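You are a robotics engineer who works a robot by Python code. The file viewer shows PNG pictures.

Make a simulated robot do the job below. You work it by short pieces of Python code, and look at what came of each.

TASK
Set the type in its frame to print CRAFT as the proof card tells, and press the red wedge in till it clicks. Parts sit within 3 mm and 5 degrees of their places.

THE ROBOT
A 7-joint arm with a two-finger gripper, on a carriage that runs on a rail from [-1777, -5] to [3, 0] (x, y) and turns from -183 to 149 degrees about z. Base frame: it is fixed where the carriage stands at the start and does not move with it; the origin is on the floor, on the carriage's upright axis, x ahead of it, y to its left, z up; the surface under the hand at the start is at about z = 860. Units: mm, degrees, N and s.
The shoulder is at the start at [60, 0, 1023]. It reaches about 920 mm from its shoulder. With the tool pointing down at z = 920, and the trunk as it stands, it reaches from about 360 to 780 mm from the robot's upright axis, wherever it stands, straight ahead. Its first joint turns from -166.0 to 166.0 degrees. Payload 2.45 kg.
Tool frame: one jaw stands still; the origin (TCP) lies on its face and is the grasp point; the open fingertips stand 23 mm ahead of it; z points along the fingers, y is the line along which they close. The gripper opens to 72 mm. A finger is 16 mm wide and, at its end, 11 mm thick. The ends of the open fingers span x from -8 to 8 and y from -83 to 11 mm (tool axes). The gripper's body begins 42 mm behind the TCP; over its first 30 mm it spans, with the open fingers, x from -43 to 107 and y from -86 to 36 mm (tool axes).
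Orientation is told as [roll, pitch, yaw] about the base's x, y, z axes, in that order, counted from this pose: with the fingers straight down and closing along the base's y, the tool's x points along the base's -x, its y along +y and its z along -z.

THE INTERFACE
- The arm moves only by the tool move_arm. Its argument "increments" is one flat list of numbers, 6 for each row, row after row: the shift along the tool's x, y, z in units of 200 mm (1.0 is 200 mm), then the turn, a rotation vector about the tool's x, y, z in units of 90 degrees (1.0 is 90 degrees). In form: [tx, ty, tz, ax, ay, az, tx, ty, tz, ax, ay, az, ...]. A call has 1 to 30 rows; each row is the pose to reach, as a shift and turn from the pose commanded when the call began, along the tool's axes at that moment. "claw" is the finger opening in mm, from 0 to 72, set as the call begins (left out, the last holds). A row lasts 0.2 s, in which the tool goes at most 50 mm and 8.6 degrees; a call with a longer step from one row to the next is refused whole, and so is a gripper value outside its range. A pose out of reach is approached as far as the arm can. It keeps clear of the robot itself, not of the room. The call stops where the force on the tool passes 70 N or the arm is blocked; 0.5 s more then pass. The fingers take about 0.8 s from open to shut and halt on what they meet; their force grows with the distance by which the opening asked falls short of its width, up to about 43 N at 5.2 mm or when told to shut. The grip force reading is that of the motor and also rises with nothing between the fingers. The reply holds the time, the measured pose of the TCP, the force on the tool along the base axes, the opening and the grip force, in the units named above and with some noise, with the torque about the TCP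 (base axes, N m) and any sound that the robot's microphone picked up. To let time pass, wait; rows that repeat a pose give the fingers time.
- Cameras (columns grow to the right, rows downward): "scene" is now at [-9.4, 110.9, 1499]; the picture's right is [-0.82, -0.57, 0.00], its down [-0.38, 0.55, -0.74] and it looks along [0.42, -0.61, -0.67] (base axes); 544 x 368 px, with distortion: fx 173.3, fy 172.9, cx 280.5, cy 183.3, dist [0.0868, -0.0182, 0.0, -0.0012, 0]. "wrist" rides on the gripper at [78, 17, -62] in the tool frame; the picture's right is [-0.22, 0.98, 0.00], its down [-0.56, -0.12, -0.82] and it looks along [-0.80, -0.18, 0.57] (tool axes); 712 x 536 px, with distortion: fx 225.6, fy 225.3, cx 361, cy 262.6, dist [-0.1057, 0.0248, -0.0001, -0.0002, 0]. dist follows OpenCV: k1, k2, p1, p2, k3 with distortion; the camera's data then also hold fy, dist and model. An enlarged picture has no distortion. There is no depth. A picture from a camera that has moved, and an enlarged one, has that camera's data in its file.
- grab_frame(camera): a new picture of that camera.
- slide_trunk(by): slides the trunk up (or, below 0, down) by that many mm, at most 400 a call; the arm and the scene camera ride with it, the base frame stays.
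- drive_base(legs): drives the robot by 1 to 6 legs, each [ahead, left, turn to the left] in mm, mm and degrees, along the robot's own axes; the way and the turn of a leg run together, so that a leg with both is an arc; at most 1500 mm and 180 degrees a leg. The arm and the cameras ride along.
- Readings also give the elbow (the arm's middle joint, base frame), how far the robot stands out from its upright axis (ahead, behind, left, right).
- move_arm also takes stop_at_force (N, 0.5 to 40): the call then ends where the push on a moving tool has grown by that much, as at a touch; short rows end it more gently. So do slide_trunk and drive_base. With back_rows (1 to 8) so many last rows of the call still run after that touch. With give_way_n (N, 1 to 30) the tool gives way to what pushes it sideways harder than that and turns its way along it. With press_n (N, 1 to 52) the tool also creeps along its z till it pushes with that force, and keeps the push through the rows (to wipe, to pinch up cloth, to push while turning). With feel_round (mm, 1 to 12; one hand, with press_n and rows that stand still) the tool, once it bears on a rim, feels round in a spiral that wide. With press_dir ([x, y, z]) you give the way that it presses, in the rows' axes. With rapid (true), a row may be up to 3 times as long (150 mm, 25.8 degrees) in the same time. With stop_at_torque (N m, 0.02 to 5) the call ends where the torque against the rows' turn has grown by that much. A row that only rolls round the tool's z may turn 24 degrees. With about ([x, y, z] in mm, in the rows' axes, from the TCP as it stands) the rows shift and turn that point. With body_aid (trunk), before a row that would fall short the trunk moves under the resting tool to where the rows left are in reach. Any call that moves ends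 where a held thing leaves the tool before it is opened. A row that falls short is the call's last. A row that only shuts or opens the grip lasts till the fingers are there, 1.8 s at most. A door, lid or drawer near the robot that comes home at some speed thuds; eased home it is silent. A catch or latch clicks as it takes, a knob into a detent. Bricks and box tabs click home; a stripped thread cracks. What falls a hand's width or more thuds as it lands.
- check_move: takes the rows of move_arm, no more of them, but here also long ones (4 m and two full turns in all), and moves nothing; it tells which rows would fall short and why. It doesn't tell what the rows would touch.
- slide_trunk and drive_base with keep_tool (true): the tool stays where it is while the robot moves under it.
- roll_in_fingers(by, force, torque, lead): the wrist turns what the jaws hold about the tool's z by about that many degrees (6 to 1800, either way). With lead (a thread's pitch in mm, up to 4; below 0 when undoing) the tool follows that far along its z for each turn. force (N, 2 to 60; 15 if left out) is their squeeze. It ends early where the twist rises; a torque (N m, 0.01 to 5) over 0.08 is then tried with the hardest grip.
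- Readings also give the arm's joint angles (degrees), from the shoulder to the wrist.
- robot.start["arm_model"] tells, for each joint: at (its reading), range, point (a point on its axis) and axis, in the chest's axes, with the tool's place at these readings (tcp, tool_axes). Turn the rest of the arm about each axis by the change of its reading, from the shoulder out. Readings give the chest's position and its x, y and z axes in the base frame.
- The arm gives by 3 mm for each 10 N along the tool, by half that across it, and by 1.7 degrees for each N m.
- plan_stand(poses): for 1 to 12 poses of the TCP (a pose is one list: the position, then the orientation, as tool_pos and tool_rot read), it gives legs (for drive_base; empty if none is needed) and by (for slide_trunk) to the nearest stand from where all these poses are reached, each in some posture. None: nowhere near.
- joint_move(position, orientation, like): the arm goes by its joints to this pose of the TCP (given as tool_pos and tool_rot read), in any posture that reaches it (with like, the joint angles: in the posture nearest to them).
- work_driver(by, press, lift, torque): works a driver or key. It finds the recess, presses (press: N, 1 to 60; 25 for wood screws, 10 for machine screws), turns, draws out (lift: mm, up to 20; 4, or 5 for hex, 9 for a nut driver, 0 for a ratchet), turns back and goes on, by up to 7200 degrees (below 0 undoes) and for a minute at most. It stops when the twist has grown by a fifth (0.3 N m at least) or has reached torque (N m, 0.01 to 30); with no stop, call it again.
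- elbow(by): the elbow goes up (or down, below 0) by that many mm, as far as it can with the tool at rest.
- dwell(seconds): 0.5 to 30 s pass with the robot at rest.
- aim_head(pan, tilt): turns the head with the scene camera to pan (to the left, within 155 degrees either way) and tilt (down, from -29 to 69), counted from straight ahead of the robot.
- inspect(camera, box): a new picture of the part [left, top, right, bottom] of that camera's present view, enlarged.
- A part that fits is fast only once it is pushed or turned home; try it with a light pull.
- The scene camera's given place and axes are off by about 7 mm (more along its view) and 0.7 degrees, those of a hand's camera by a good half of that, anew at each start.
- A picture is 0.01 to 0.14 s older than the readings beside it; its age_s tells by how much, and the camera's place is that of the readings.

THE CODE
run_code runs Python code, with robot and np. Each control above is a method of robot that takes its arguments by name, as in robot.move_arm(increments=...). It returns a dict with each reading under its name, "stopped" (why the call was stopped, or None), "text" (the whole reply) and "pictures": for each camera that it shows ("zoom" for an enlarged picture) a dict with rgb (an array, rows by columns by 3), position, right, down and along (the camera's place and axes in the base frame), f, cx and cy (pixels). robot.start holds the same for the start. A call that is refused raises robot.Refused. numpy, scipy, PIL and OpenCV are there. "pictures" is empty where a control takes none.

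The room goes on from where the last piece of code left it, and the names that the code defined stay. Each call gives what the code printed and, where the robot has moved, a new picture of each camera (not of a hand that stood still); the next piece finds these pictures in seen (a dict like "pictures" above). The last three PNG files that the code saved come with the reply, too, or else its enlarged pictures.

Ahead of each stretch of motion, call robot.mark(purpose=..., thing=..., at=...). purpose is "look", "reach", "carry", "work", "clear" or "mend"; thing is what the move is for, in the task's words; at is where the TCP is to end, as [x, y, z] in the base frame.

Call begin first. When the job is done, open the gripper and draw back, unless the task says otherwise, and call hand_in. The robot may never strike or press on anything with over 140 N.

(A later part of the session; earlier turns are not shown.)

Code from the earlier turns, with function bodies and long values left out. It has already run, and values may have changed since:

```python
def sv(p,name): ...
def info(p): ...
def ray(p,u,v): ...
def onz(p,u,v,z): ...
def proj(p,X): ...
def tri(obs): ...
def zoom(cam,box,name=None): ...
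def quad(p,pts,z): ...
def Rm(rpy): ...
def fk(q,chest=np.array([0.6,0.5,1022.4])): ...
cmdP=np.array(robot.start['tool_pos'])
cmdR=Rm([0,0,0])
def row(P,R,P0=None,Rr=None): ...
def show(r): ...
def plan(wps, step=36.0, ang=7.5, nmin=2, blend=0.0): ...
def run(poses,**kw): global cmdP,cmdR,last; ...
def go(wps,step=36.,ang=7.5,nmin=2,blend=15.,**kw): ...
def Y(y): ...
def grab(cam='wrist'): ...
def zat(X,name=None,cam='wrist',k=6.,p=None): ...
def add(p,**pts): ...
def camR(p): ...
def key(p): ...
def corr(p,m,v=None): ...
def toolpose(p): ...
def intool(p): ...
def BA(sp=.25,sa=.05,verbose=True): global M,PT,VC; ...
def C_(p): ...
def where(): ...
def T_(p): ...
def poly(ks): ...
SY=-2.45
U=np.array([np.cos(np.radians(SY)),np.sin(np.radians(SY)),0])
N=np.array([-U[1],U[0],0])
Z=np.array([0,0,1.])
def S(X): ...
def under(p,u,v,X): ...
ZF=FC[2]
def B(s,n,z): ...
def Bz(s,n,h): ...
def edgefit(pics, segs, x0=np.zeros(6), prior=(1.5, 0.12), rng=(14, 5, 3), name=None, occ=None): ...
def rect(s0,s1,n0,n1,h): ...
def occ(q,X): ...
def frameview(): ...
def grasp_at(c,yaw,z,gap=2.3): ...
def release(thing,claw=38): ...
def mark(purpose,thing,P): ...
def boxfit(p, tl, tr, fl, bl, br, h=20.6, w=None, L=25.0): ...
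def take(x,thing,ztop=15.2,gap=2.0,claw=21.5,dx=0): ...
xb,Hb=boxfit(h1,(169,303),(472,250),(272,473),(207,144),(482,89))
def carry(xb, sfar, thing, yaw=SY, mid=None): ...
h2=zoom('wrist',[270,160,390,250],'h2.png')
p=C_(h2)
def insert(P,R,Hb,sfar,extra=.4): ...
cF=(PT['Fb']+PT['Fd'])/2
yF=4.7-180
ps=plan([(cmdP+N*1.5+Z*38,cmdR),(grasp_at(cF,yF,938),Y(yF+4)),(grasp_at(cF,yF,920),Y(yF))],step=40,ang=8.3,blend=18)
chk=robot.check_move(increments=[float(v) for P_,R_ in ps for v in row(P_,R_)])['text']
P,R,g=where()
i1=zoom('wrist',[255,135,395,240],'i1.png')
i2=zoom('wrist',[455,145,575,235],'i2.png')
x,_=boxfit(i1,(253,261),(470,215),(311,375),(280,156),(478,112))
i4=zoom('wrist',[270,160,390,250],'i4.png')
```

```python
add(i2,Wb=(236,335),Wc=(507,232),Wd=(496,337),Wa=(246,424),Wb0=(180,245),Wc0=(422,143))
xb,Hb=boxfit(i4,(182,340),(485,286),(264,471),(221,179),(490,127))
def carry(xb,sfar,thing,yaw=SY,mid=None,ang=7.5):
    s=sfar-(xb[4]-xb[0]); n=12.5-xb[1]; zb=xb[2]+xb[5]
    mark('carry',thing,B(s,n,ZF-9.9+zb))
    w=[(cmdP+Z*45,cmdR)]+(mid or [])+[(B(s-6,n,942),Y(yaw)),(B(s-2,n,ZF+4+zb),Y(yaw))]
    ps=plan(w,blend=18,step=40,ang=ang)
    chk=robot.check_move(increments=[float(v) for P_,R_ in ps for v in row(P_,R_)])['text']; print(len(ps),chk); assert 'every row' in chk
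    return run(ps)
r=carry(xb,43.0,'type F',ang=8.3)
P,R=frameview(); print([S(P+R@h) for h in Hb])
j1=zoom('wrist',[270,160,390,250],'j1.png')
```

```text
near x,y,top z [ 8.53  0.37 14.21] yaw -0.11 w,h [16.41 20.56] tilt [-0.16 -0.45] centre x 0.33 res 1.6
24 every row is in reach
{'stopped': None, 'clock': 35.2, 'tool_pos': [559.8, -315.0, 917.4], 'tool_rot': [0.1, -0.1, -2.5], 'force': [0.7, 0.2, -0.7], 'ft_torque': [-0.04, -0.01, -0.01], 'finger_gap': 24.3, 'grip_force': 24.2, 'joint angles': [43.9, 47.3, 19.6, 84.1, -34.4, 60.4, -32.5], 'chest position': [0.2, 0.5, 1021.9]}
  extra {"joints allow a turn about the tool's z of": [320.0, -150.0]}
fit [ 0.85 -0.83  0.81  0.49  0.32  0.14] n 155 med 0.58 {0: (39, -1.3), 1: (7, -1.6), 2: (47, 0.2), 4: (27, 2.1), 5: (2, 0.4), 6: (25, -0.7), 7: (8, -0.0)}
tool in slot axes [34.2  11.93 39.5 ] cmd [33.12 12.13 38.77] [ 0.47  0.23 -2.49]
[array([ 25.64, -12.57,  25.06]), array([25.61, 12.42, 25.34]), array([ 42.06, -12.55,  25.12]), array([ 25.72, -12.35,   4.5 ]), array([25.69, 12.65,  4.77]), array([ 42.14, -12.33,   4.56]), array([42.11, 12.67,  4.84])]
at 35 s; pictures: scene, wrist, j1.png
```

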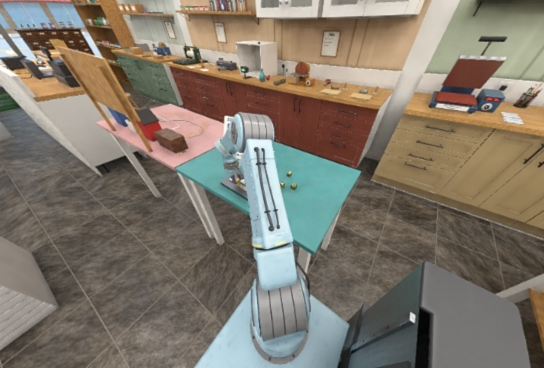

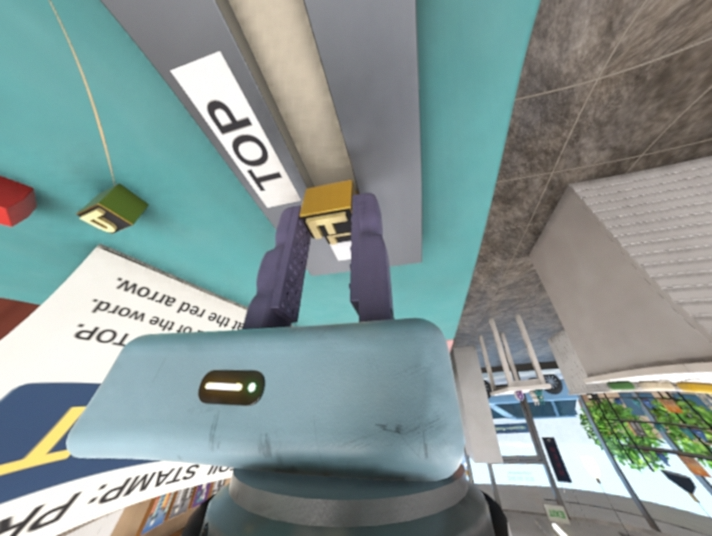

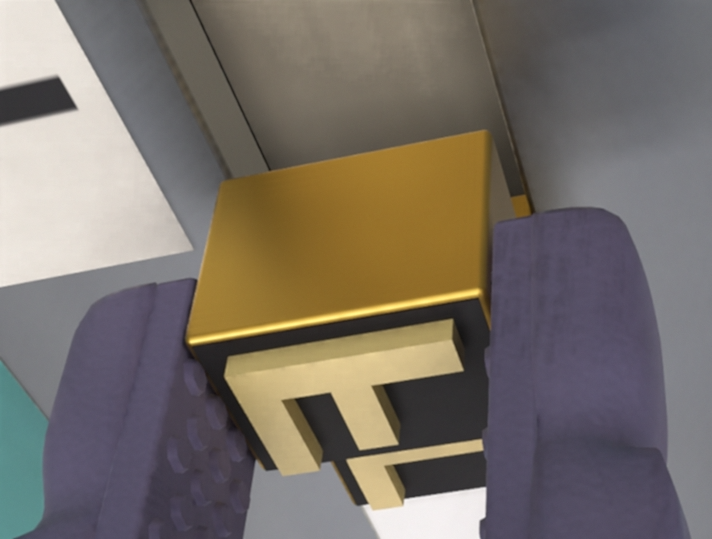

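```python
p=C_(j1); print('T near foot',S(onz(p,518,196,ZF-9.8)),'far top',S(onz(p,357,507,ZF+10.8)))
def insert(P,R,Hb,sin_,send,extra=.4):
    Sx=np.array([S(P+R@h) for h in Hb]); s0=Sx[5:7,0].mean(); dn=0-Sx[3:7,1].mean(); dz=-9.8-Sx[3:7,2].mean()-extra
    print('shift',sin_-s0,send-s0,dn,dz); assert abs(send-s0)<5 and abs(dn)<3
    Q=cmdP+(sin_-s0)*U+dn*N; E=cmdP+(send-s0)*U+dn*N+Z*dz
    return run([(Q-Z*2,cmdR),(Q+Z*dz*.45,cmdR),(Q+Z*dz*.75,cmdR),(Q+(E-Q)*np.array([.35,.35,.94]),cmdR),(E,cmdR)],stop_at_force=5)
r=insert(P,R,Hb,42.6,44.6)
P,R=frameview(); print([S(P+R@h) for h in Hb])
j2=zoom('wrist',[260,170,400,275],'j2.png')
```

```text
T near foot [44.01 10.73 -9.8 ] far top [ 65.   -12.69  10.8 ]
shift 0.4790468120683542 2.479046812068354 -0.16135940491453082 -14.86922022384415
{'stopped': "stopped in row 5: the force on the tool changed by as much as was asked; the commanded pose now lies on the row's line, as far along as the tool got", 'clock': 36.9, 'tool_pos': [561.6, -314.1, 903.4], 'tool_rot': [0.2, -0.1, -2.6], 'force': [-0.6, 0.8, 1.0], 'ft_torque': [0.01, -0.02, 0.01], 'finger_gap': 24.3, 'grip_force': 23.8, 'joint angles': [43.6, 48.5, 19.2, 84.3, -34.3, 58.8, -31.7], 'chest position': [0.2, 0.5, 1021.9]}
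  extra {"joints allow a turn about the tool's z of": [320.0, -150.0], 'stopped in row 5': "the force on the tool changed by as much as was asked; the commanded pose now lies on the row's line, as far along as the tool got"}
fit [ 0.46 -1.59  0.34  0.14  0.35  0.09] n 146 med 0.66 {0: (33, -1.8), 1: (8, -0.4), 2: (47, 0.1), 4: (26, 1.4), 5: (2, 0.1), 6: (22, -0.4), 7: (8, 0.0)}
tool in slot axes [35.13 11.95 25.86] cmd [34.91 13.22 25.83] [ 0.22  0.28 -2.54]
[array([ 26.54, -12.61,  11.53]), array([26.53, 12.39, 11.7 ]), array([ 42.95, -12.6 ,  11.58]), array([ 26.6 , -12.47,  -9.03]), array([26.59, 12.53, -8.86]), array([ 43.01, -12.47,  -8.98]), array([43.01, 12.53, -8.81])]
at 37 s; pictures: scene, wrist, j2.png
```

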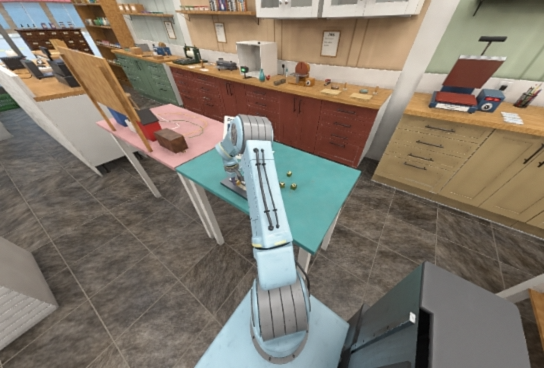

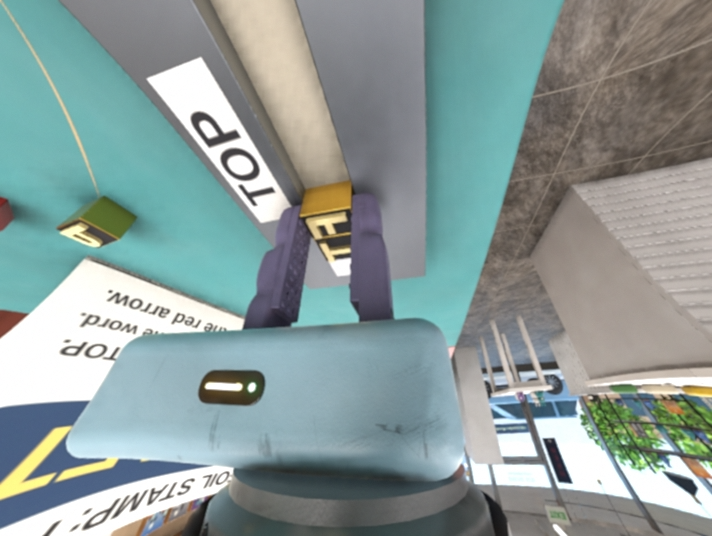

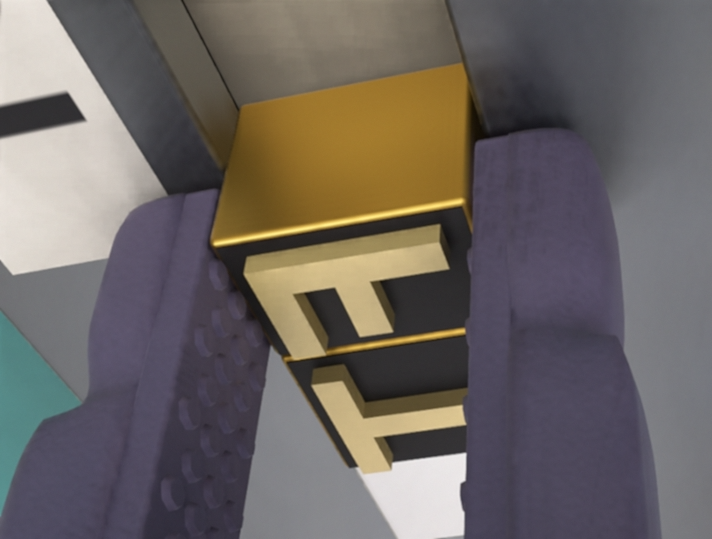

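```python
p=C_(j2); print('T far top',S(onz(p,349,467,ZF+10.8)),'T near top',S(onz(p,400,340,ZF+10.8)))
cmdP=Bz(34.4,11.97,24.9); cmdR=Y(SY)
release('type F',claw=37)
cA=(PT['Aa']+PT['Ac'])/2; yA=-143.7
def reach(c,y,thing):
    ps=plan([(cmdP+N*1.5+Z*38,cmdR),(grasp_at(c,y,940),Y(y)),(grasp_at(c,y,920),Y(y))],step=40,ang=8.2,blend=18)
    chk=robot.check_move(increments=[float(v) for P_,R_ in ps for v in row(P_,R_)])['text']; print(len(ps),chk); assert 'every row' in chk
    mark('reach',thing,grasp_at(c,y,895)); return run(ps)
r=reach(cA,yA,'type A')
P,R,g=where()
k1=zoom('wrist',[255,135,395,240],'k1.png')
```

```text
T far top [ 64.98 -12.54  10.8 ] T near top [44.39  0.44 10.8 ]
{'stopped': None, 'clock': 37.5, 'tool_pos': [561.4, -313.9, 903.0], 'tool_rot': [0.2, 0.0, -2.5], 'force': [-0.5, 3.7, 0.1], 'ft_torque': [0.05, 0.0, 0.06], 'finger_gap': 36.4, 'grip_force': 0.1, 'joint angles': [43.7, 48.6, 19.3, 84.3, -34.2, 58.8, -31.8], 'chest position': [0.2, 0.6, 1021.9]}
  extra {'mean force': [0.23, 2.85, 0.79], "joints allow a turn about the tool's z of": [320.0, -150.0]}
20 every row is in reach
{'stopped': None, 'clock': 42.0, 'tool_pos': [375.5, -467.5, 918.7], 'tool_rot': [0.3, 0.1, -143.8], 'force': [0.4, 0.6, 0.2], 'ft_torque': [-0.02, -0.01, -0.01], 'finger_gap': 36.4, 'grip_force': 0.1, 'joint angles': [46.3, 43.2, -15.3, 91.1, -0.5, 55.3, 61.9], 'chest position': [0.1, 0.4, 1022.2]}
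  extra {"joints allow a turn about the tool's z of": [200.0, -270.0]}
tool(cam) [ 375.33 -467.16  919.95] [   0.12   -0.14 -143.81] minus cmd [ 0.38  0.88 -0.05]
at 42 s; pictures: scene, wrist, k1.png
```

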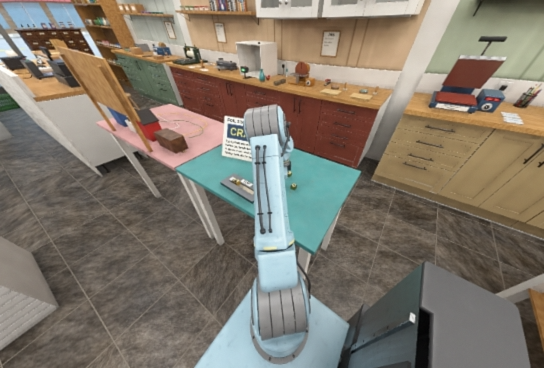

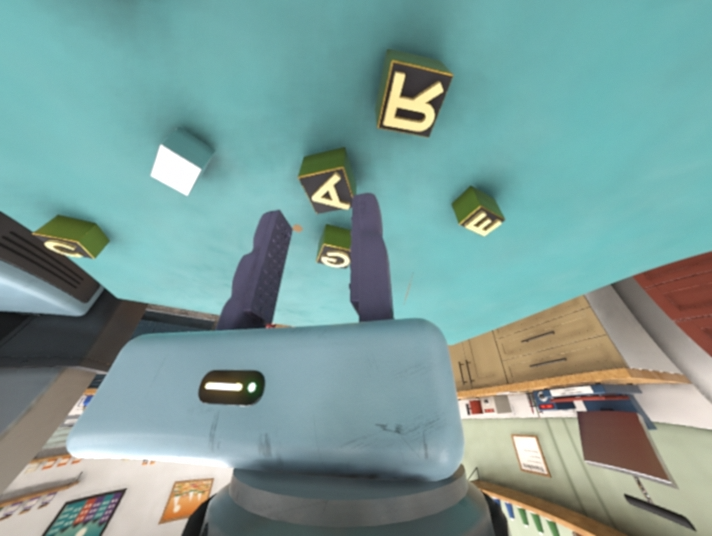

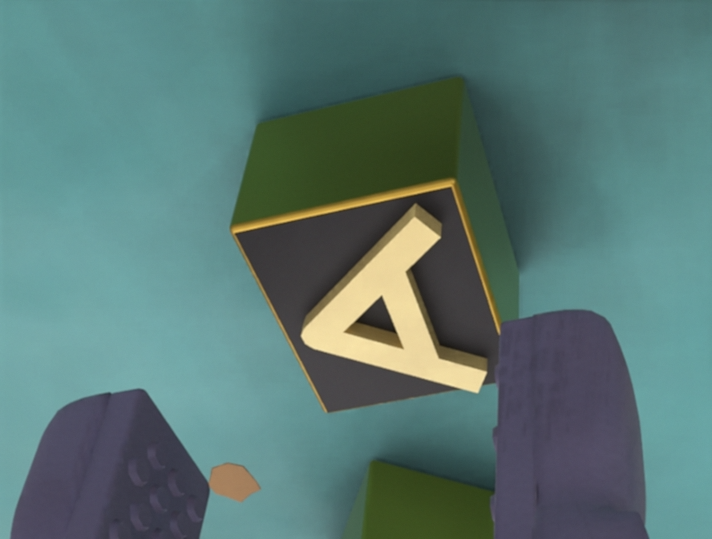

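```python
k2=zat([560,-326,880],'k2.png',cam='scene',k=12); k3=zoom('wrist',[345,40,485,145],'k3.png')
x,_=boxfit(k1,(229,228),(456,178),(326,413),(258,122),(464,74))
r=take(x,'type A',ztop=15.5)
k4=zoom('wrist',[270,160,390,250],'k4.png')
```

```text
near x,y,top z [13.65 -2.64 38.84] yaw -0.44 w,h [26.82 20.59] tilt [-0.06 -0.23] centre x 0.25 res 0.5
grasp [ 374.75 -467.52  896.66]
{'stopped': None, 'clock': 43.1, 'tool_pos': [374.7, -467.8, 897.0], 'tool_rot': [0.2, 0.1, -143.2], 'force': [-0.6, -0.1, 0.4], 'ft_torque': [0.01, -0.01, -0.03], 'finger_gap': 36.4, 'grip_force': 0.1, 'joint angles': [46.6, 45.2, -14.7, 91.8, 1.1, 52.1, 61.8], 'chest position': [0.2, 0.3, 1022.2]}
  extra {"joints allow a turn about the tool's z of": [200.0, -280.0]}
{'stopped': None, 'clock': 44.1, 'tool_pos': [374.5, -467.6, 897.2], 'tool_rot': [0.2, 0.1, -143.2], 'force': [-0.6, -0.2, -0.8], 'ft_torque': [0.0, 0.03, -0.01], 'finger_gap': 24.8, 'grip_force': 28.5, 'joint angles': [46.6, 45.2, -14.7, 91.8, 1.1, 52.1, 61.7], 'chest position': [0.1, 0.4, 1022.2]}
  extra {'mean force': [-0.22, 0.3, 0.06], "joints allow a turn about the tool's z of": [200.0, -280.0]}
at 44 s; pictures: scene, wrist, k2.png, k3.png, k4.png
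```

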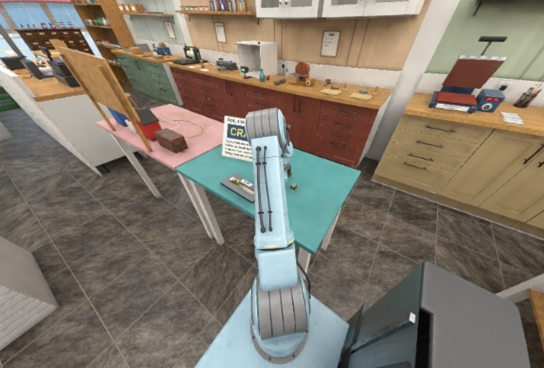

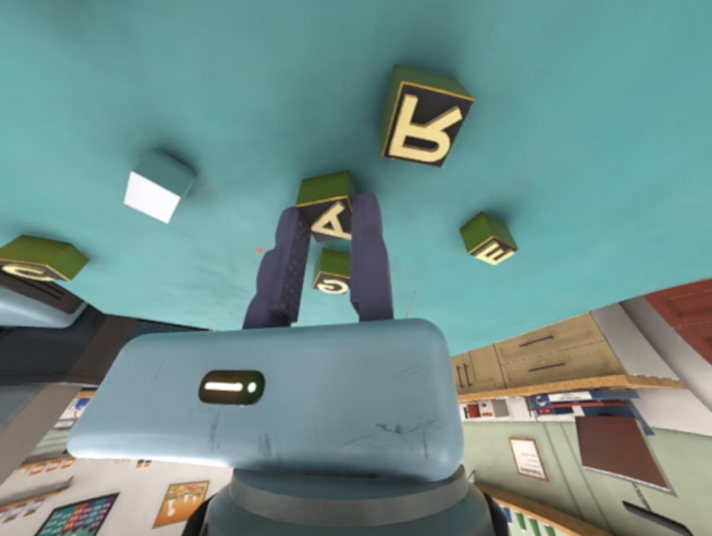

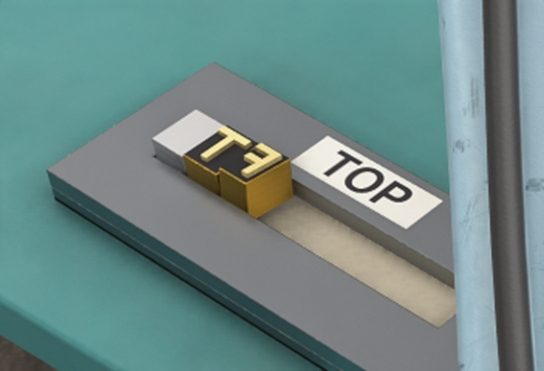

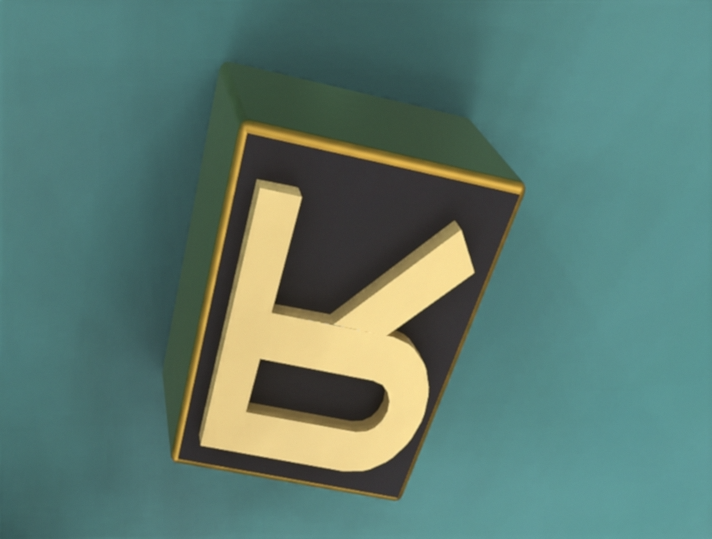

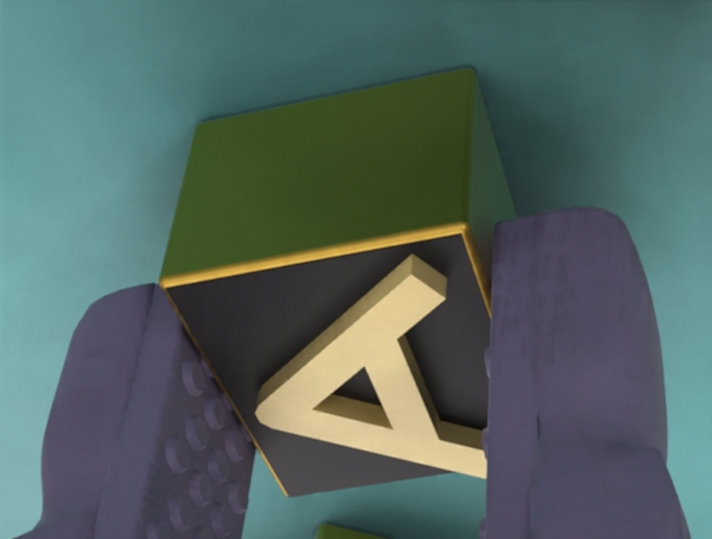

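```python
xb,Hb=boxfit(k4,(158,280),(467,223),(288,498),(197,124),(473,65))
r=carry(xb,26.3,'type A',ang=8.2)
P,R=frameview(); print([S(P+R@h) for h in Hb])
l1=zoom('wrist',[260,150,410,262],'l1.png')
```

```text
near x,y,top z [13.16  0.16 16.17] yaw -0.04 w,h [27.07 20.55] tilt [ 0.23 -0.36] centre x -0.37 res 0.8
21 every row is in reach
{'stopped': None, 'clock': 48.8, 'tool_pos': [537.5, -313.8, 919.1], 'tool_rot': [0.3, -0.1, -2.7], 'force': [0.3, 0.0, -1.2], 'ft_torque': [0.03, 0.03, 0.0], 'finger_gap': 24.8, 'grip_force': 28.1, 'joint angles': [45.8, 45.0, 19.9, 89.0, -33.5, 57.6, -32.2], 'chest position': [0.4, 1.1, 1021.8]}
  extra {"joints allow a turn about the tool's z of": [320.0, -160.0]}
fit [ 0.35 -0.85 -0.14  0.4   0.26 -0.04] n 149 med 0.73 {0: (39, -0.8), 1: (8, -1.3), 2: (55, 0.2), 4: (22, 2.6), 6: (17, -1.1), 7: (8, -0.2)}
tool in slot axes [11.52 11.48 41.14] cmd [10.39 12.34 40.72] [ 0.71  0.18 -2.59]
[array([ -1.73, -13.12,  24.8 ]), array([-1.69, 11.88, 25.02]), array([ 25.34, -13.17,  24.89]), array([ -1.67, -12.95,   4.26]), array([-1.62, 12.05,  4.47]), array([ 25.4 , -13.  ,   4.34]), array([25.45, 12.  ,  4.55])]
at 49 s; pictures: scene, wrist, l1.png
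```

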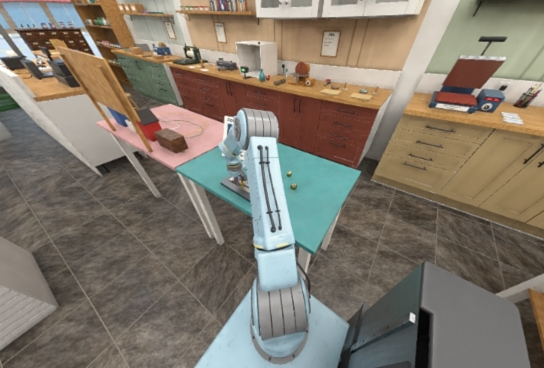

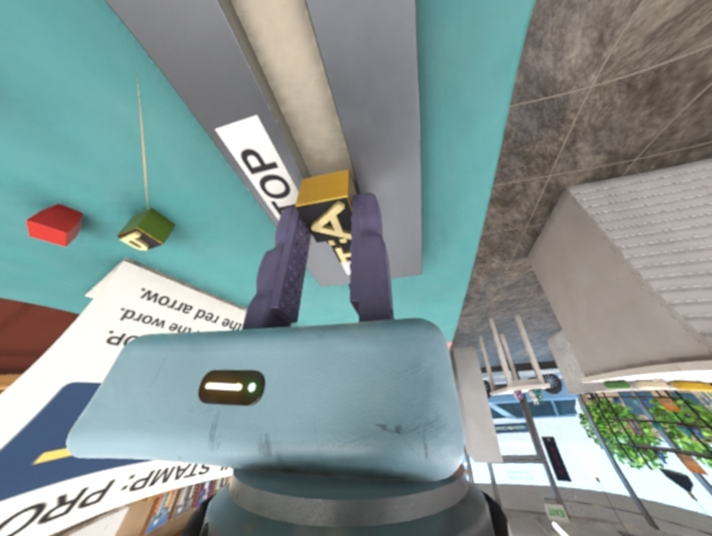

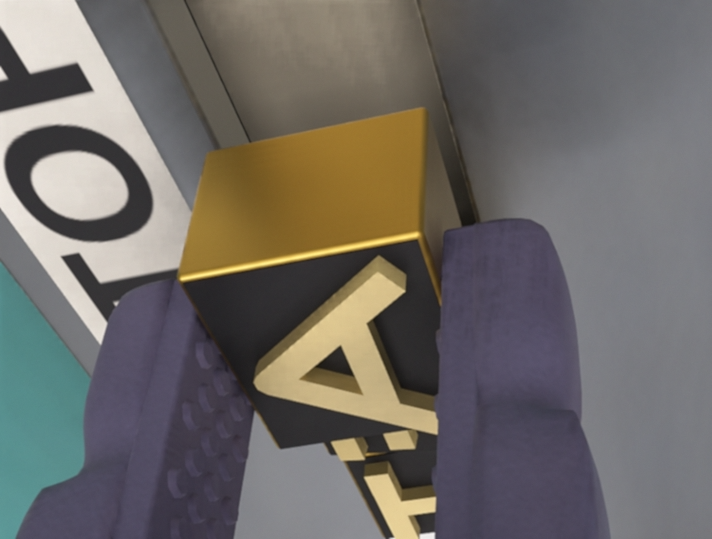

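```python
p=C_(l1); print('edges',[S(onz(p,u,v,ZF)) for u,v in ((149,0),(218,149),(419,0),(481,220))],'F far',S(onz(p,330,453,ZF+10.8)))
def insert(P,R,Hb,sin_,send,extra=.0,n0=.25):
    global cmdP,cmdR
    Sx=np.array([S(P+R@h) for h in Hb]); s0=Sx[5:7,0].mean(); dn=n0-Sx[3:7,1].mean(); dz=-9.8-Sx[3:7,2].mean()-extra
    print('shift',sin_-s0,send-s0,dn,dz); assert abs(send-s0)<5 and abs(dn)<3
    Q=cmdP+(sin_-s0)*U+dn*N; E=cmdP+(send-s0)*U+dn*N+Z*dz; Rk=cmdR
    ps=[(Q-Z*2,Rk),(Q+Z*dz*.45,Rk),(Q+Z*dz*.75,Rk),(E+Z*1.5,Rk),(E,Rk)]
    r=run(ps,stop_at_force=6)
    if r['stopped'] and 'row 5' in r['stopped']: cmdP,cmdR=E+Z*1.,Rk
    return r
r=insert(P,R,Hb,25.8,28.3)
P,R=frameview(); print([S(P+R@h) for h in Hb])
l2=zoom('wrist',[250,160,430,295],'l2.png')
```

```text
edges [array([-16.48, -13.04,   0.  ]), array([  0.86, -13.48,   0.  ]), array([-10.32,  13.45,   0.  ]), array([17.35, 13.66,  0.  ])] F far [ 43.06 -14.17  10.8 ]
shift 0.3744347719444612 2.874434771944461 0.7250684388145587 -14.20477806563888
{'stopped': None, 'clock': 50.0, 'tool_pos': [540.1, -313.7, 904.3], 'tool_rot': [0.4, 0.1, -2.8], 'force': [-2.6, -0.1, -1.0], 'ft_torque': [0.04, 0.04, -0.05], 'finger_gap': 24.8, 'grip_force': 28.4, 'joint angles': [45.3, 46.4, 19.4, 88.9, -33.5, 56.2, -31.3], 'chest position': [0.2, 1.0, 1021.8]}
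  extra {"joints allow a turn about the tool's z of": [320.0, -160.0]}
fit [ 0.35 -1.04  1.31  0.48  0.21 -0.04] n 143 med 0.89 {0: (35, -0.8), 1: (8, -1.3), 2: (55, 0.2), 4: (20, 2.7), 6: (15, -1.0), 7: (10, -0.2)}
tool in slot axes [13.62 11.84 27.42] cmd [13.27 13.06 26.52] [ 0.7   0.31 -2.75]
[array([  0.25, -12.73,  11.12]), array([ 0.37, 12.27, 11.32]), array([ 27.32, -12.85,  11.14]), array([  0.27, -12.56,  -9.43]), array([ 0.39, 12.44, -9.23]), array([ 27.34, -12.69,  -9.41]), array([27.46, 12.31, -9.2 ])]
at 50 s; pictures: scene, wrist, l2.png
```

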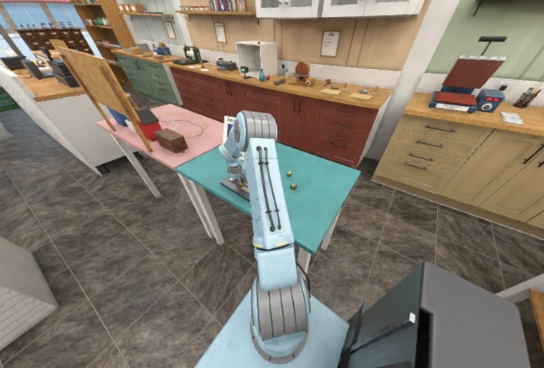

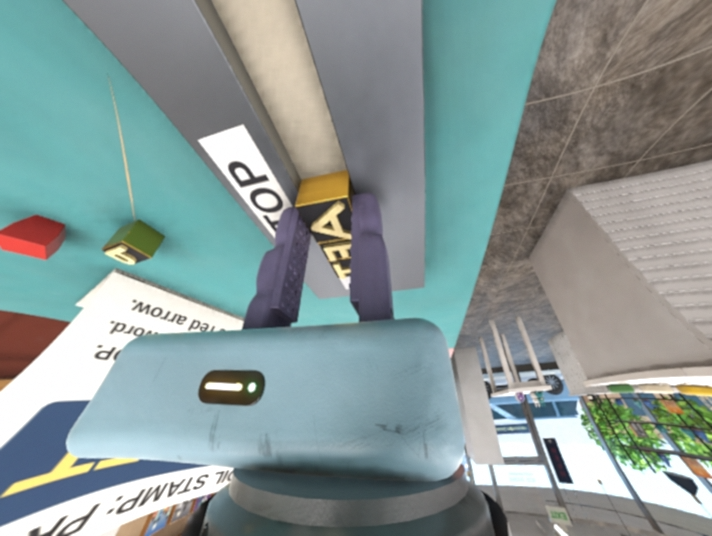

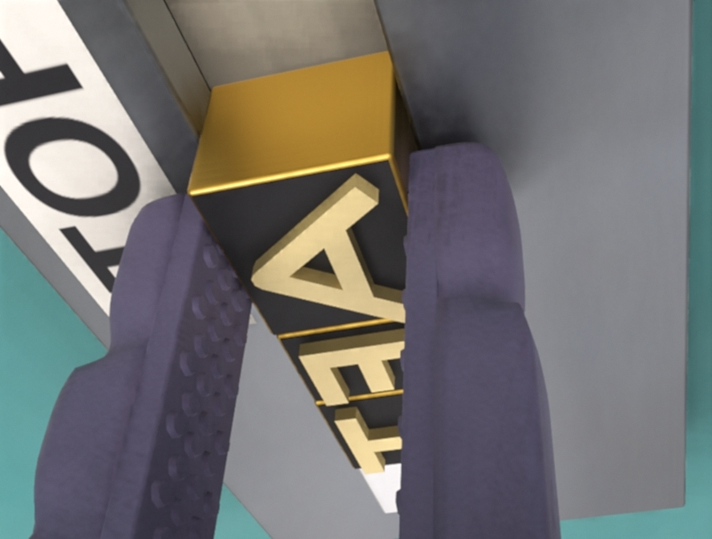

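```python
release('type A',claw=37)
cR=np.mean([PT[k] for k in('Ra','Rb','Rc','Rd')],0); print(cR,quad(C_(k3),[(172,461),(243,121),(526,184),(401,501)],880.4)); yR=-75.6
r=reach(cR,yR,'type R')
P,R,g=where()
m1=zoom('wrist',[255,135,395,240],'m1.png')
```

```text
{'stopped': None, 'clock': 50.6, 'tool_pos': [540.2, -313.3, 904.3], 'tool_rot': [-0.1, -0.2, -2.6], 'force': [-0.6, 0.0, 0.1], 'ft_torque': [0.01, 0.01, -0.06], 'finger_gap': 36.7, 'grip_force': 0.0, 'joint angles': [45.2, 46.1, 19.2, 89.4, -33.5, 55.4, -30.7], 'chest position': [0.4, 1.0, 1021.8]}
  extra {'mean force': [-0.99, 0.18, 0.08], "joints allow a turn about the tool's z of": [320.0, -160.0]}
[ 423.39 -473.35  880.53] (array([ 423.2, -472.5,  880.4]), [(25.1, 14.4), (23.9, -75.4), (25.2, -164.9), (24.2, 104.4)])
12 every row is in reach
{'stopped': None, 'clock': 53.5, 'tool_pos': [436.3, -470.3, 919.6], 'tool_rot': [0.2, 0.0, -75.5], 'force': [-0.2, -0.4, 0.3], 'ft_torque': [-0.04, 0.01, 0.0], 'finger_gap': 36.7, 'grip_force': 0.0, 'joint angles': [53.0, 47.0, 2.8, 80.9, -18.8, 60.8, 9.6], 'chest position': [0.2, 0.9, 1022.0]}
  extra {"joints allow a turn about the tool's z of": [260.0, -200.0]}
tool(cam) [ 437.71 -470.39  920.67] [  0.13  -0.16 -75.53] minus cmd [-0.02 -0.73  0.67]
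at 53 s; pictures: scene, wrist, m1.png
```

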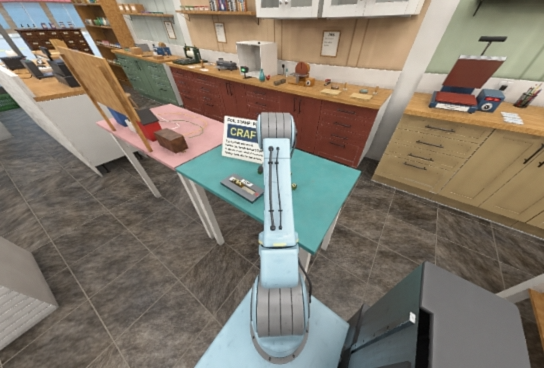

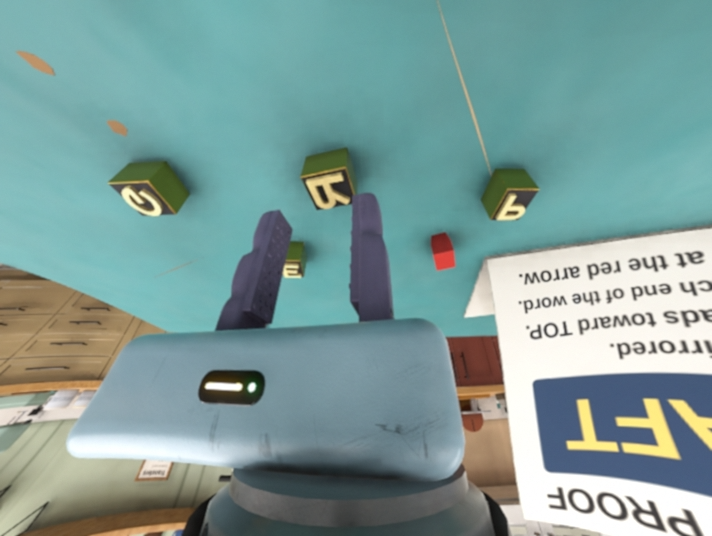

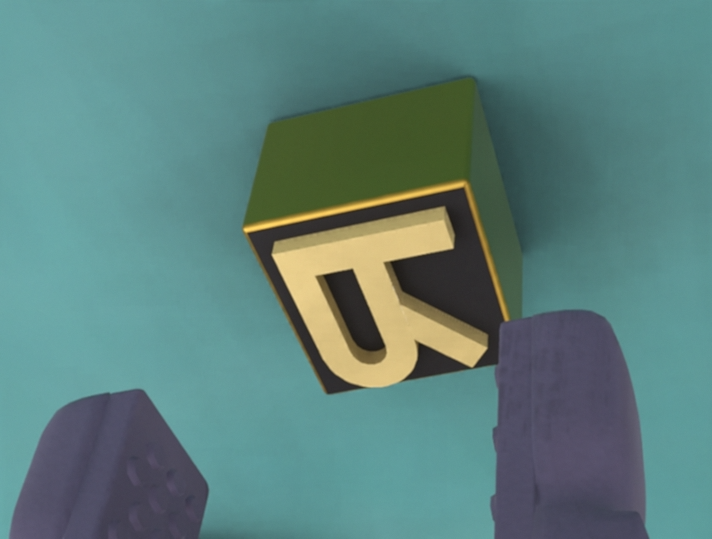

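```python
m0=seen['wrist']; m2=zat([540,-326,880],'m2.png',cam='scene',k=12); m3=zoom('wrist',[400,215,520,305],'m3.png')
x,_=boxfit(m1,(242,228),(468,180),(326,395),(270,122),(475,73))
r=take(x,'type R',ztop=15.3)
m4=zoom('wrist',[270,160,390,250],'m4.png')
```

```text
near x,y,top z [13.13 -1.51 39.05] yaw -0.34 w,h [23.82 20.64] tilt [-0.23  0.01] centre x 1.22 res 1.0
grasp [ 437.98 -468.42  896.25]
{'stopped': None, 'clock': 54.5, 'tool_pos': [437.8, -469.3, 896.3], 'tool_rot': [0.1, 0.1, -75.4], 'force': [0.0, -0.4, 0.0], 'ft_torque': [0.02, -0.02, -0.03], 'finger_gap': 36.7, 'grip_force': 0.0, 'joint angles': [52.8, 48.9, 2.7, 81.8, -17.9, 57.5, 10.7], 'chest position': [0.3, 0.7, 1022.0]}
  extra {"joints allow a turn about the tool's z of": [260.0, -210.0]}
{'stopped': None, 'clock': 55.2, 'tool_pos': [438.2, -468.8, 896.5], 'tool_rot': [0.2, 0.1, -75.4], 'force': [-0.3, 0.2, -0.4], 'ft_torque': [0.03, 0.0, -0.02], 'finger_gap': 24.8, 'grip_force': 25.1, 'joint angles': [52.7, 48.9, 2.7, 81.8, -17.8, 57.5, 10.8], 'chest position': [0.2, 0.8, 1022.0]}
  extra {'mean force': [-0.08, -0.16, 0.2], "joints allow a turn about the tool's z of": [260.0, -210.0]}
at 55 s; pictures: scene, wrist, m2.png, m3.png, m4.png
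```

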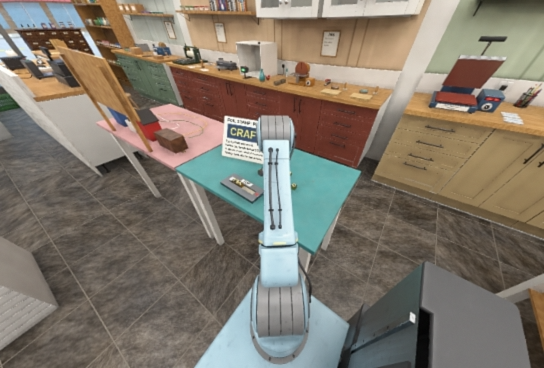

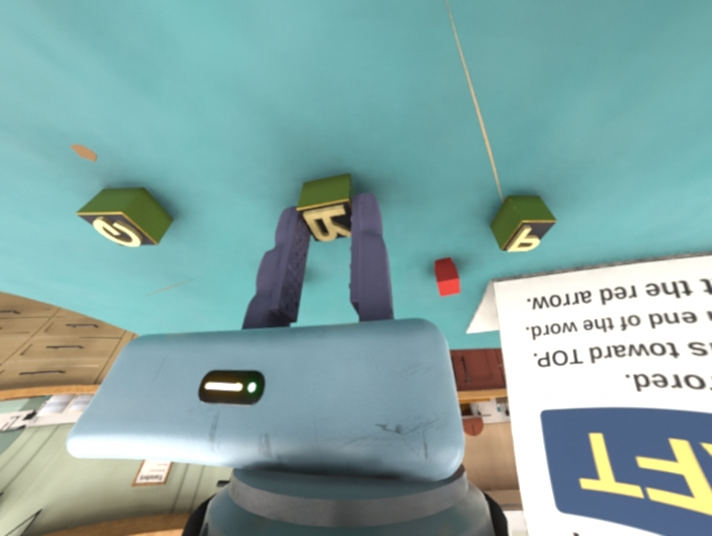

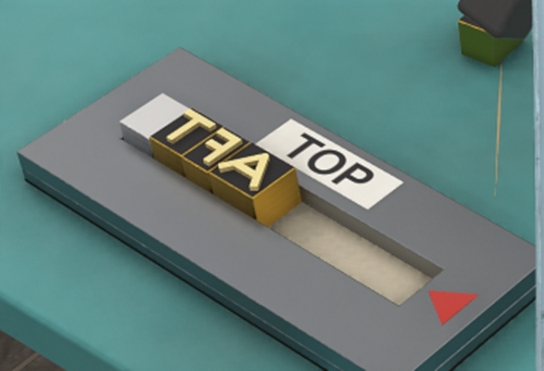

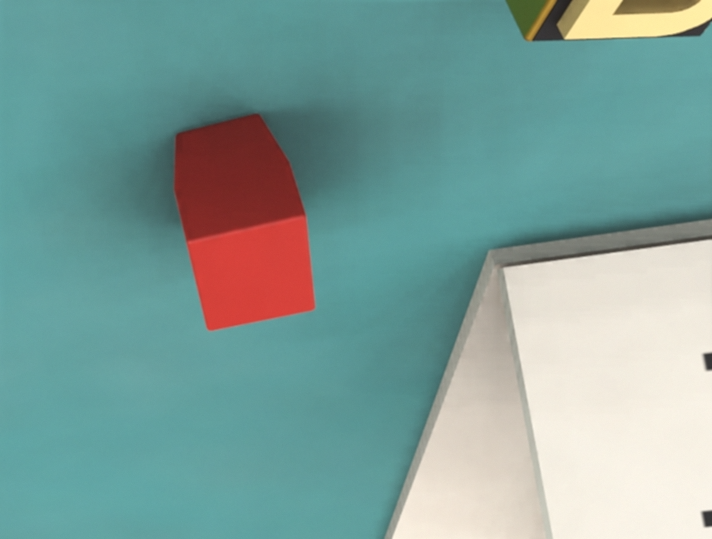

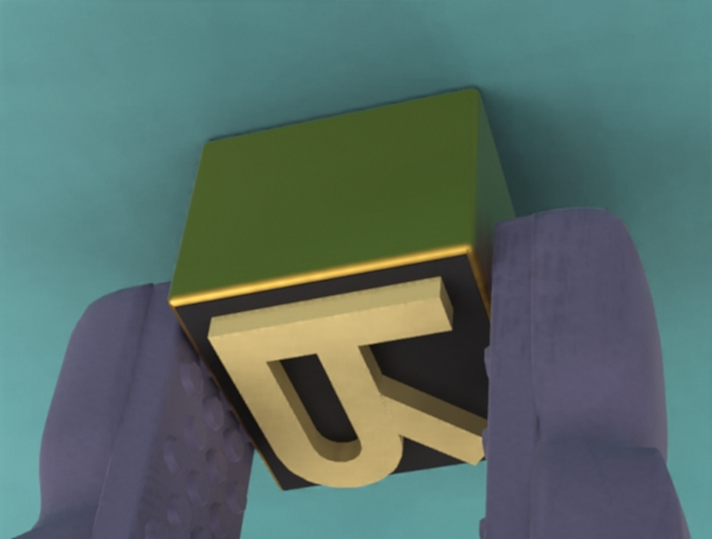

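```python
xb,Hb=boxfit(m4,(167,300),(471,243),(282,491),(206,142),(480,85))
r=carry(xb,-0.3,'type R',ang=8.0)
P,R=frameview(); print([S(P+R@h) for h in Hb])
n1=zoom('wrist',[260,150,410,262],'n1.png')
```

```text
near x,y,top z [11.71  0.17 15.55] yaw -0.39 w,h [23.81 20.57] tilt [-0.19 -0.52] centre x -0.2 res 1.0
13 every row is in reach
{'stopped': None, 'clock': 58.2, 'tool_pos': [511.2, -313.0, 917.0], 'tool_rot': [0.1, -0.2, -2.4], 'force': [0.3, 0.0, -1.9], 'ft_torque': [0.0, 0.01, 0.01], 'finger_gap': 24.8, 'grip_force': 28.5, 'joint angles': [47.9, 42.5, 20.1, 94.6, -33.0, 53.8, -31.4], 'chest position': [0.3, 0.8, 1022.1]}
  extra {"joints allow a turn about the tool's z of": [330.0, -160.0]}
fit [ 0.32 -1.03 -0.2  -0.02  0.11 -0.1 ] n 132 med 0.27 {0: (38, -0.3), 1: (8, -0.7), 2: (65, -0.0), 4: (9, 2.7), 6: (4, -2.2), 7: (8, -0.2)}
tool in slot axes [-14.2   12.12  39.61] cmd [-14.4   12.33  40.12] [-0.09 -0.03 -2.43]
[array([-25.73, -12.74,  24.01]), array([-25.9 ,  12.26,  24.06]), array([ -1.92, -12.57,  24.24]), array([-25.53, -12.7 ,   3.44]), array([-25.71,  12.3 ,   3.48]), array([ -1.72, -12.53,   3.67]), array([-1.9 , 12.47,  3.71])]
at 58 s; pictures: scene, wrist, n1.png
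```

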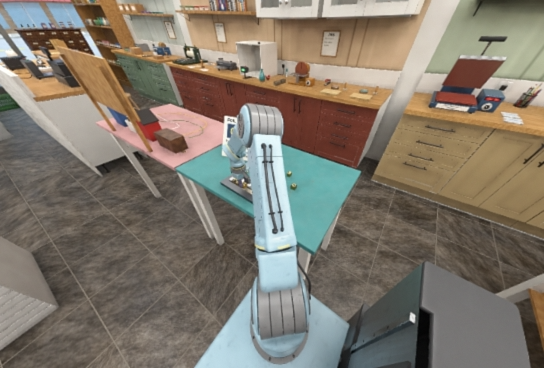

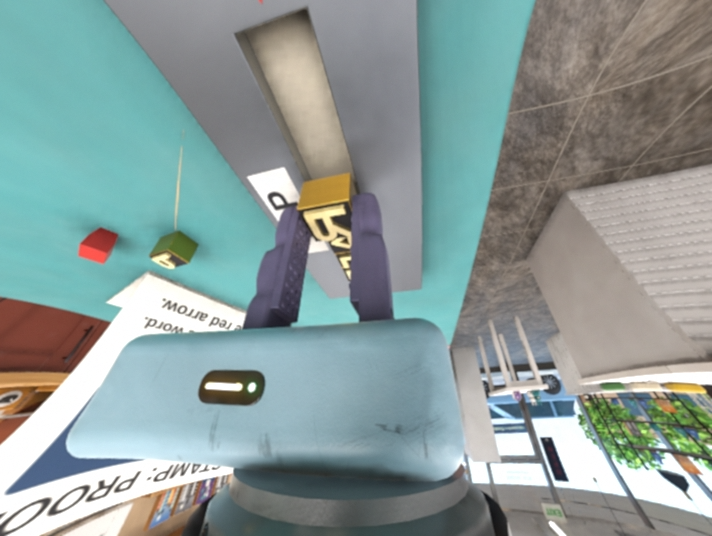

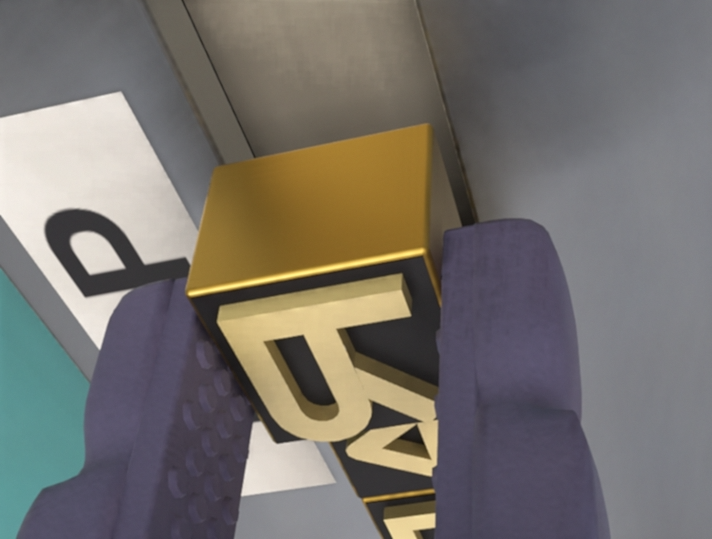

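```python
p=C_(n1); print('A far',S(onz(p,362,497,ZF+10.8)))
r=insert(P,R,Hb,-0.8,0.7,extra=.2)
P,R=frameview(); print([S(P+R@h) for h in Hb])
n2=zoom('wrist',[250,160,430,295],'n2.png'); n3=zoom('wrist',[190,0,350,120],'n3.png')
```

```text
A far [ 27.05 -12.16  10.8 ]
shift 1.0083746448137476 2.5083746448137476 0.3635427978806245 -13.574687296967653
{'stopped': None, 'clock': 59.5, 'tool_pos': [513.5, -311.9, 904.5], 'tool_rot': [0.0, 0.0, -2.6], 'force': [-2.9, 0.5, -0.4], 'ft_torque': [0.02, 0.08, -0.01], 'finger_gap': 24.8, 'grip_force': 27.8, 'joint angles': [47.4, 43.8, 19.5, 94.5, -33.0, 52.5, -30.4], 'chest position': [0.0, 0.9, 1022.1]}
  extra {"joints allow a turn about the tool's z of": [330.0, -160.0]}
fit [-0.34  0.51  0.18  0.04 -0.02 -0.12] n 119 med 0.46 {0: (35, -0.3), 2: (65, 0.0), 4: (9, 2.5), 6: (2, -2.0), 7: (8, -0.0)}
tool in slot axes [-12.63  12.2   27.25] cmd [-11.89  12.69  26.55] [ 0.06  0.03 -2.73]
[array([-24.3 , -12.56,  11.61]), array([-24.35,  12.44,  11.71]), array([ -0.49, -12.52,  11.81]), array([-24.13, -12.47,  -8.97]), array([-24.18,  12.53,  -8.86]), array([ -0.32, -12.43,  -8.76]), array([-0.37, 12.57, -8.66])]
at 60 s; pictures: scene, wrist, n2.png, n3.png
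```

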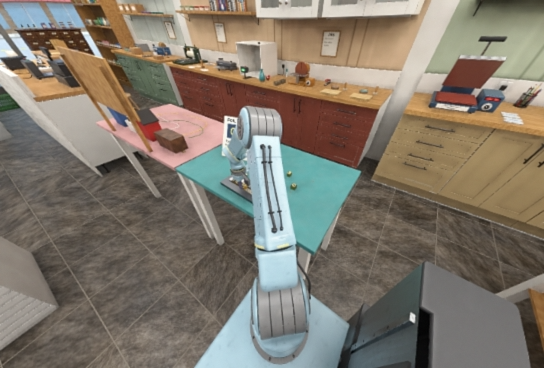

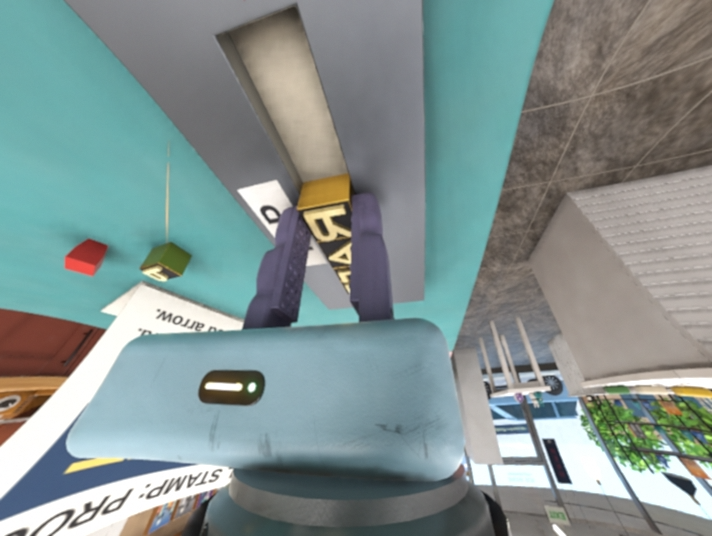

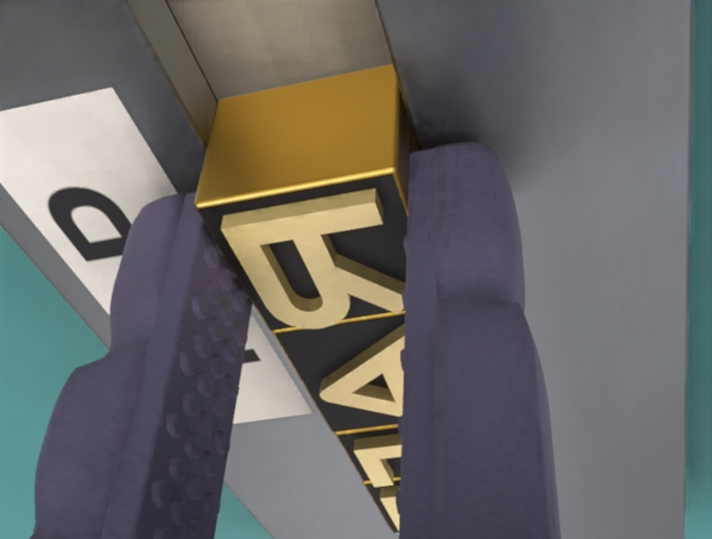

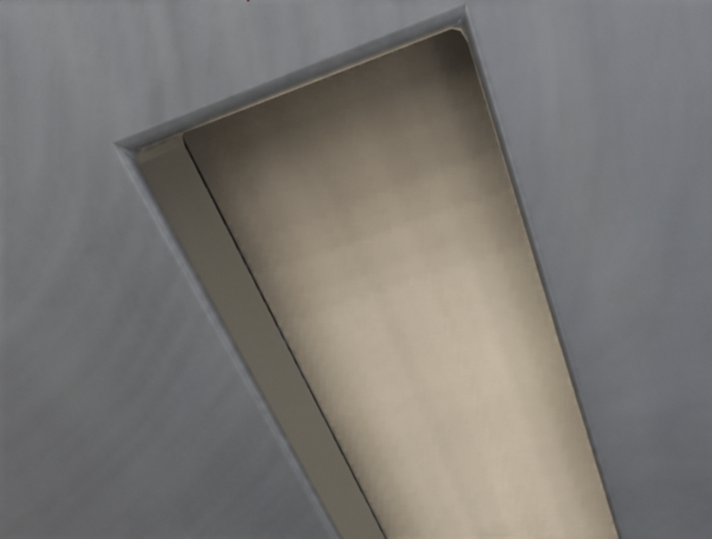

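```python
p=C_(n3); print('end wall',S(onz(p,135,153,ZF-.5)),S(onz(p,464,24,ZF-.5)),S(onz(p,184,134,ZF-9.8)))
release('type R',claw=37)
cC=np.mean([PT[k] for k in('Ca','Cb','Cc','Cd')],0); yC=-91.3
r=reach(cC,yC,'type C')
P,R,g=where()
o1=zoom('wrist',[255,135,395,240],'o1.png'); o2=zat([540,-326,880],'o2.png',cam='scene',k=12)
```

```text
end wall [-84.93 -12.86  -0.5 ] [-84.94  13.34  -0.5 ] [-84.81 -12.81  -9.8 ]
{'stopped': None, 'clock': 60.5, 'tool_pos': [513.5, -311.6, 904.1], 'tool_rot': [-0.1, -0.1, -2.5], 'force': [-0.2, 1.1, -1.0], 'ft_torque': [0.04, 0.03, 0.0], 'finger_gap': 36.8, 'grip_force': 0.1, 'joint angles': [47.4, 43.7, 19.5, 94.7, -32.9, 52.2, -30.4], 'chest position': [0.3, 0.8, 1022.1]}
  extra {'mean force': [-0.28, 0.48, -0.14], "joints allow a turn about the tool's z of": [330.0, -160.0]}
14 every row is in reach
{'stopped': None, 'clock': 63.7, 'tool_pos': [251.8, -276.6, 920.3], 'tool_rot': [0.0, 0.0, -91.5], 'force': [-0.2, 0.0, -0.5], 'ft_torque': [-0.01, -0.01, -0.02], 'finger_gap': 36.8, 'grip_force': 0.1, 'joint angles': [52.8, 20.8, -2.9, 137.3, -3.4, 25.5, 26.7], 'chest position': [0.3, 0.8, 1022.1]}
  extra {"joints allow a turn about the tool's z of": [290.0, -260.0]}
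tool(cam) [ 251.79 -276.02  921.04] [  0.04   0.03 -91.53] minus cmd [-1.18  0.43  1.04]
at 64 s; pictures: scene, wrist, o1.png, o2.png
```

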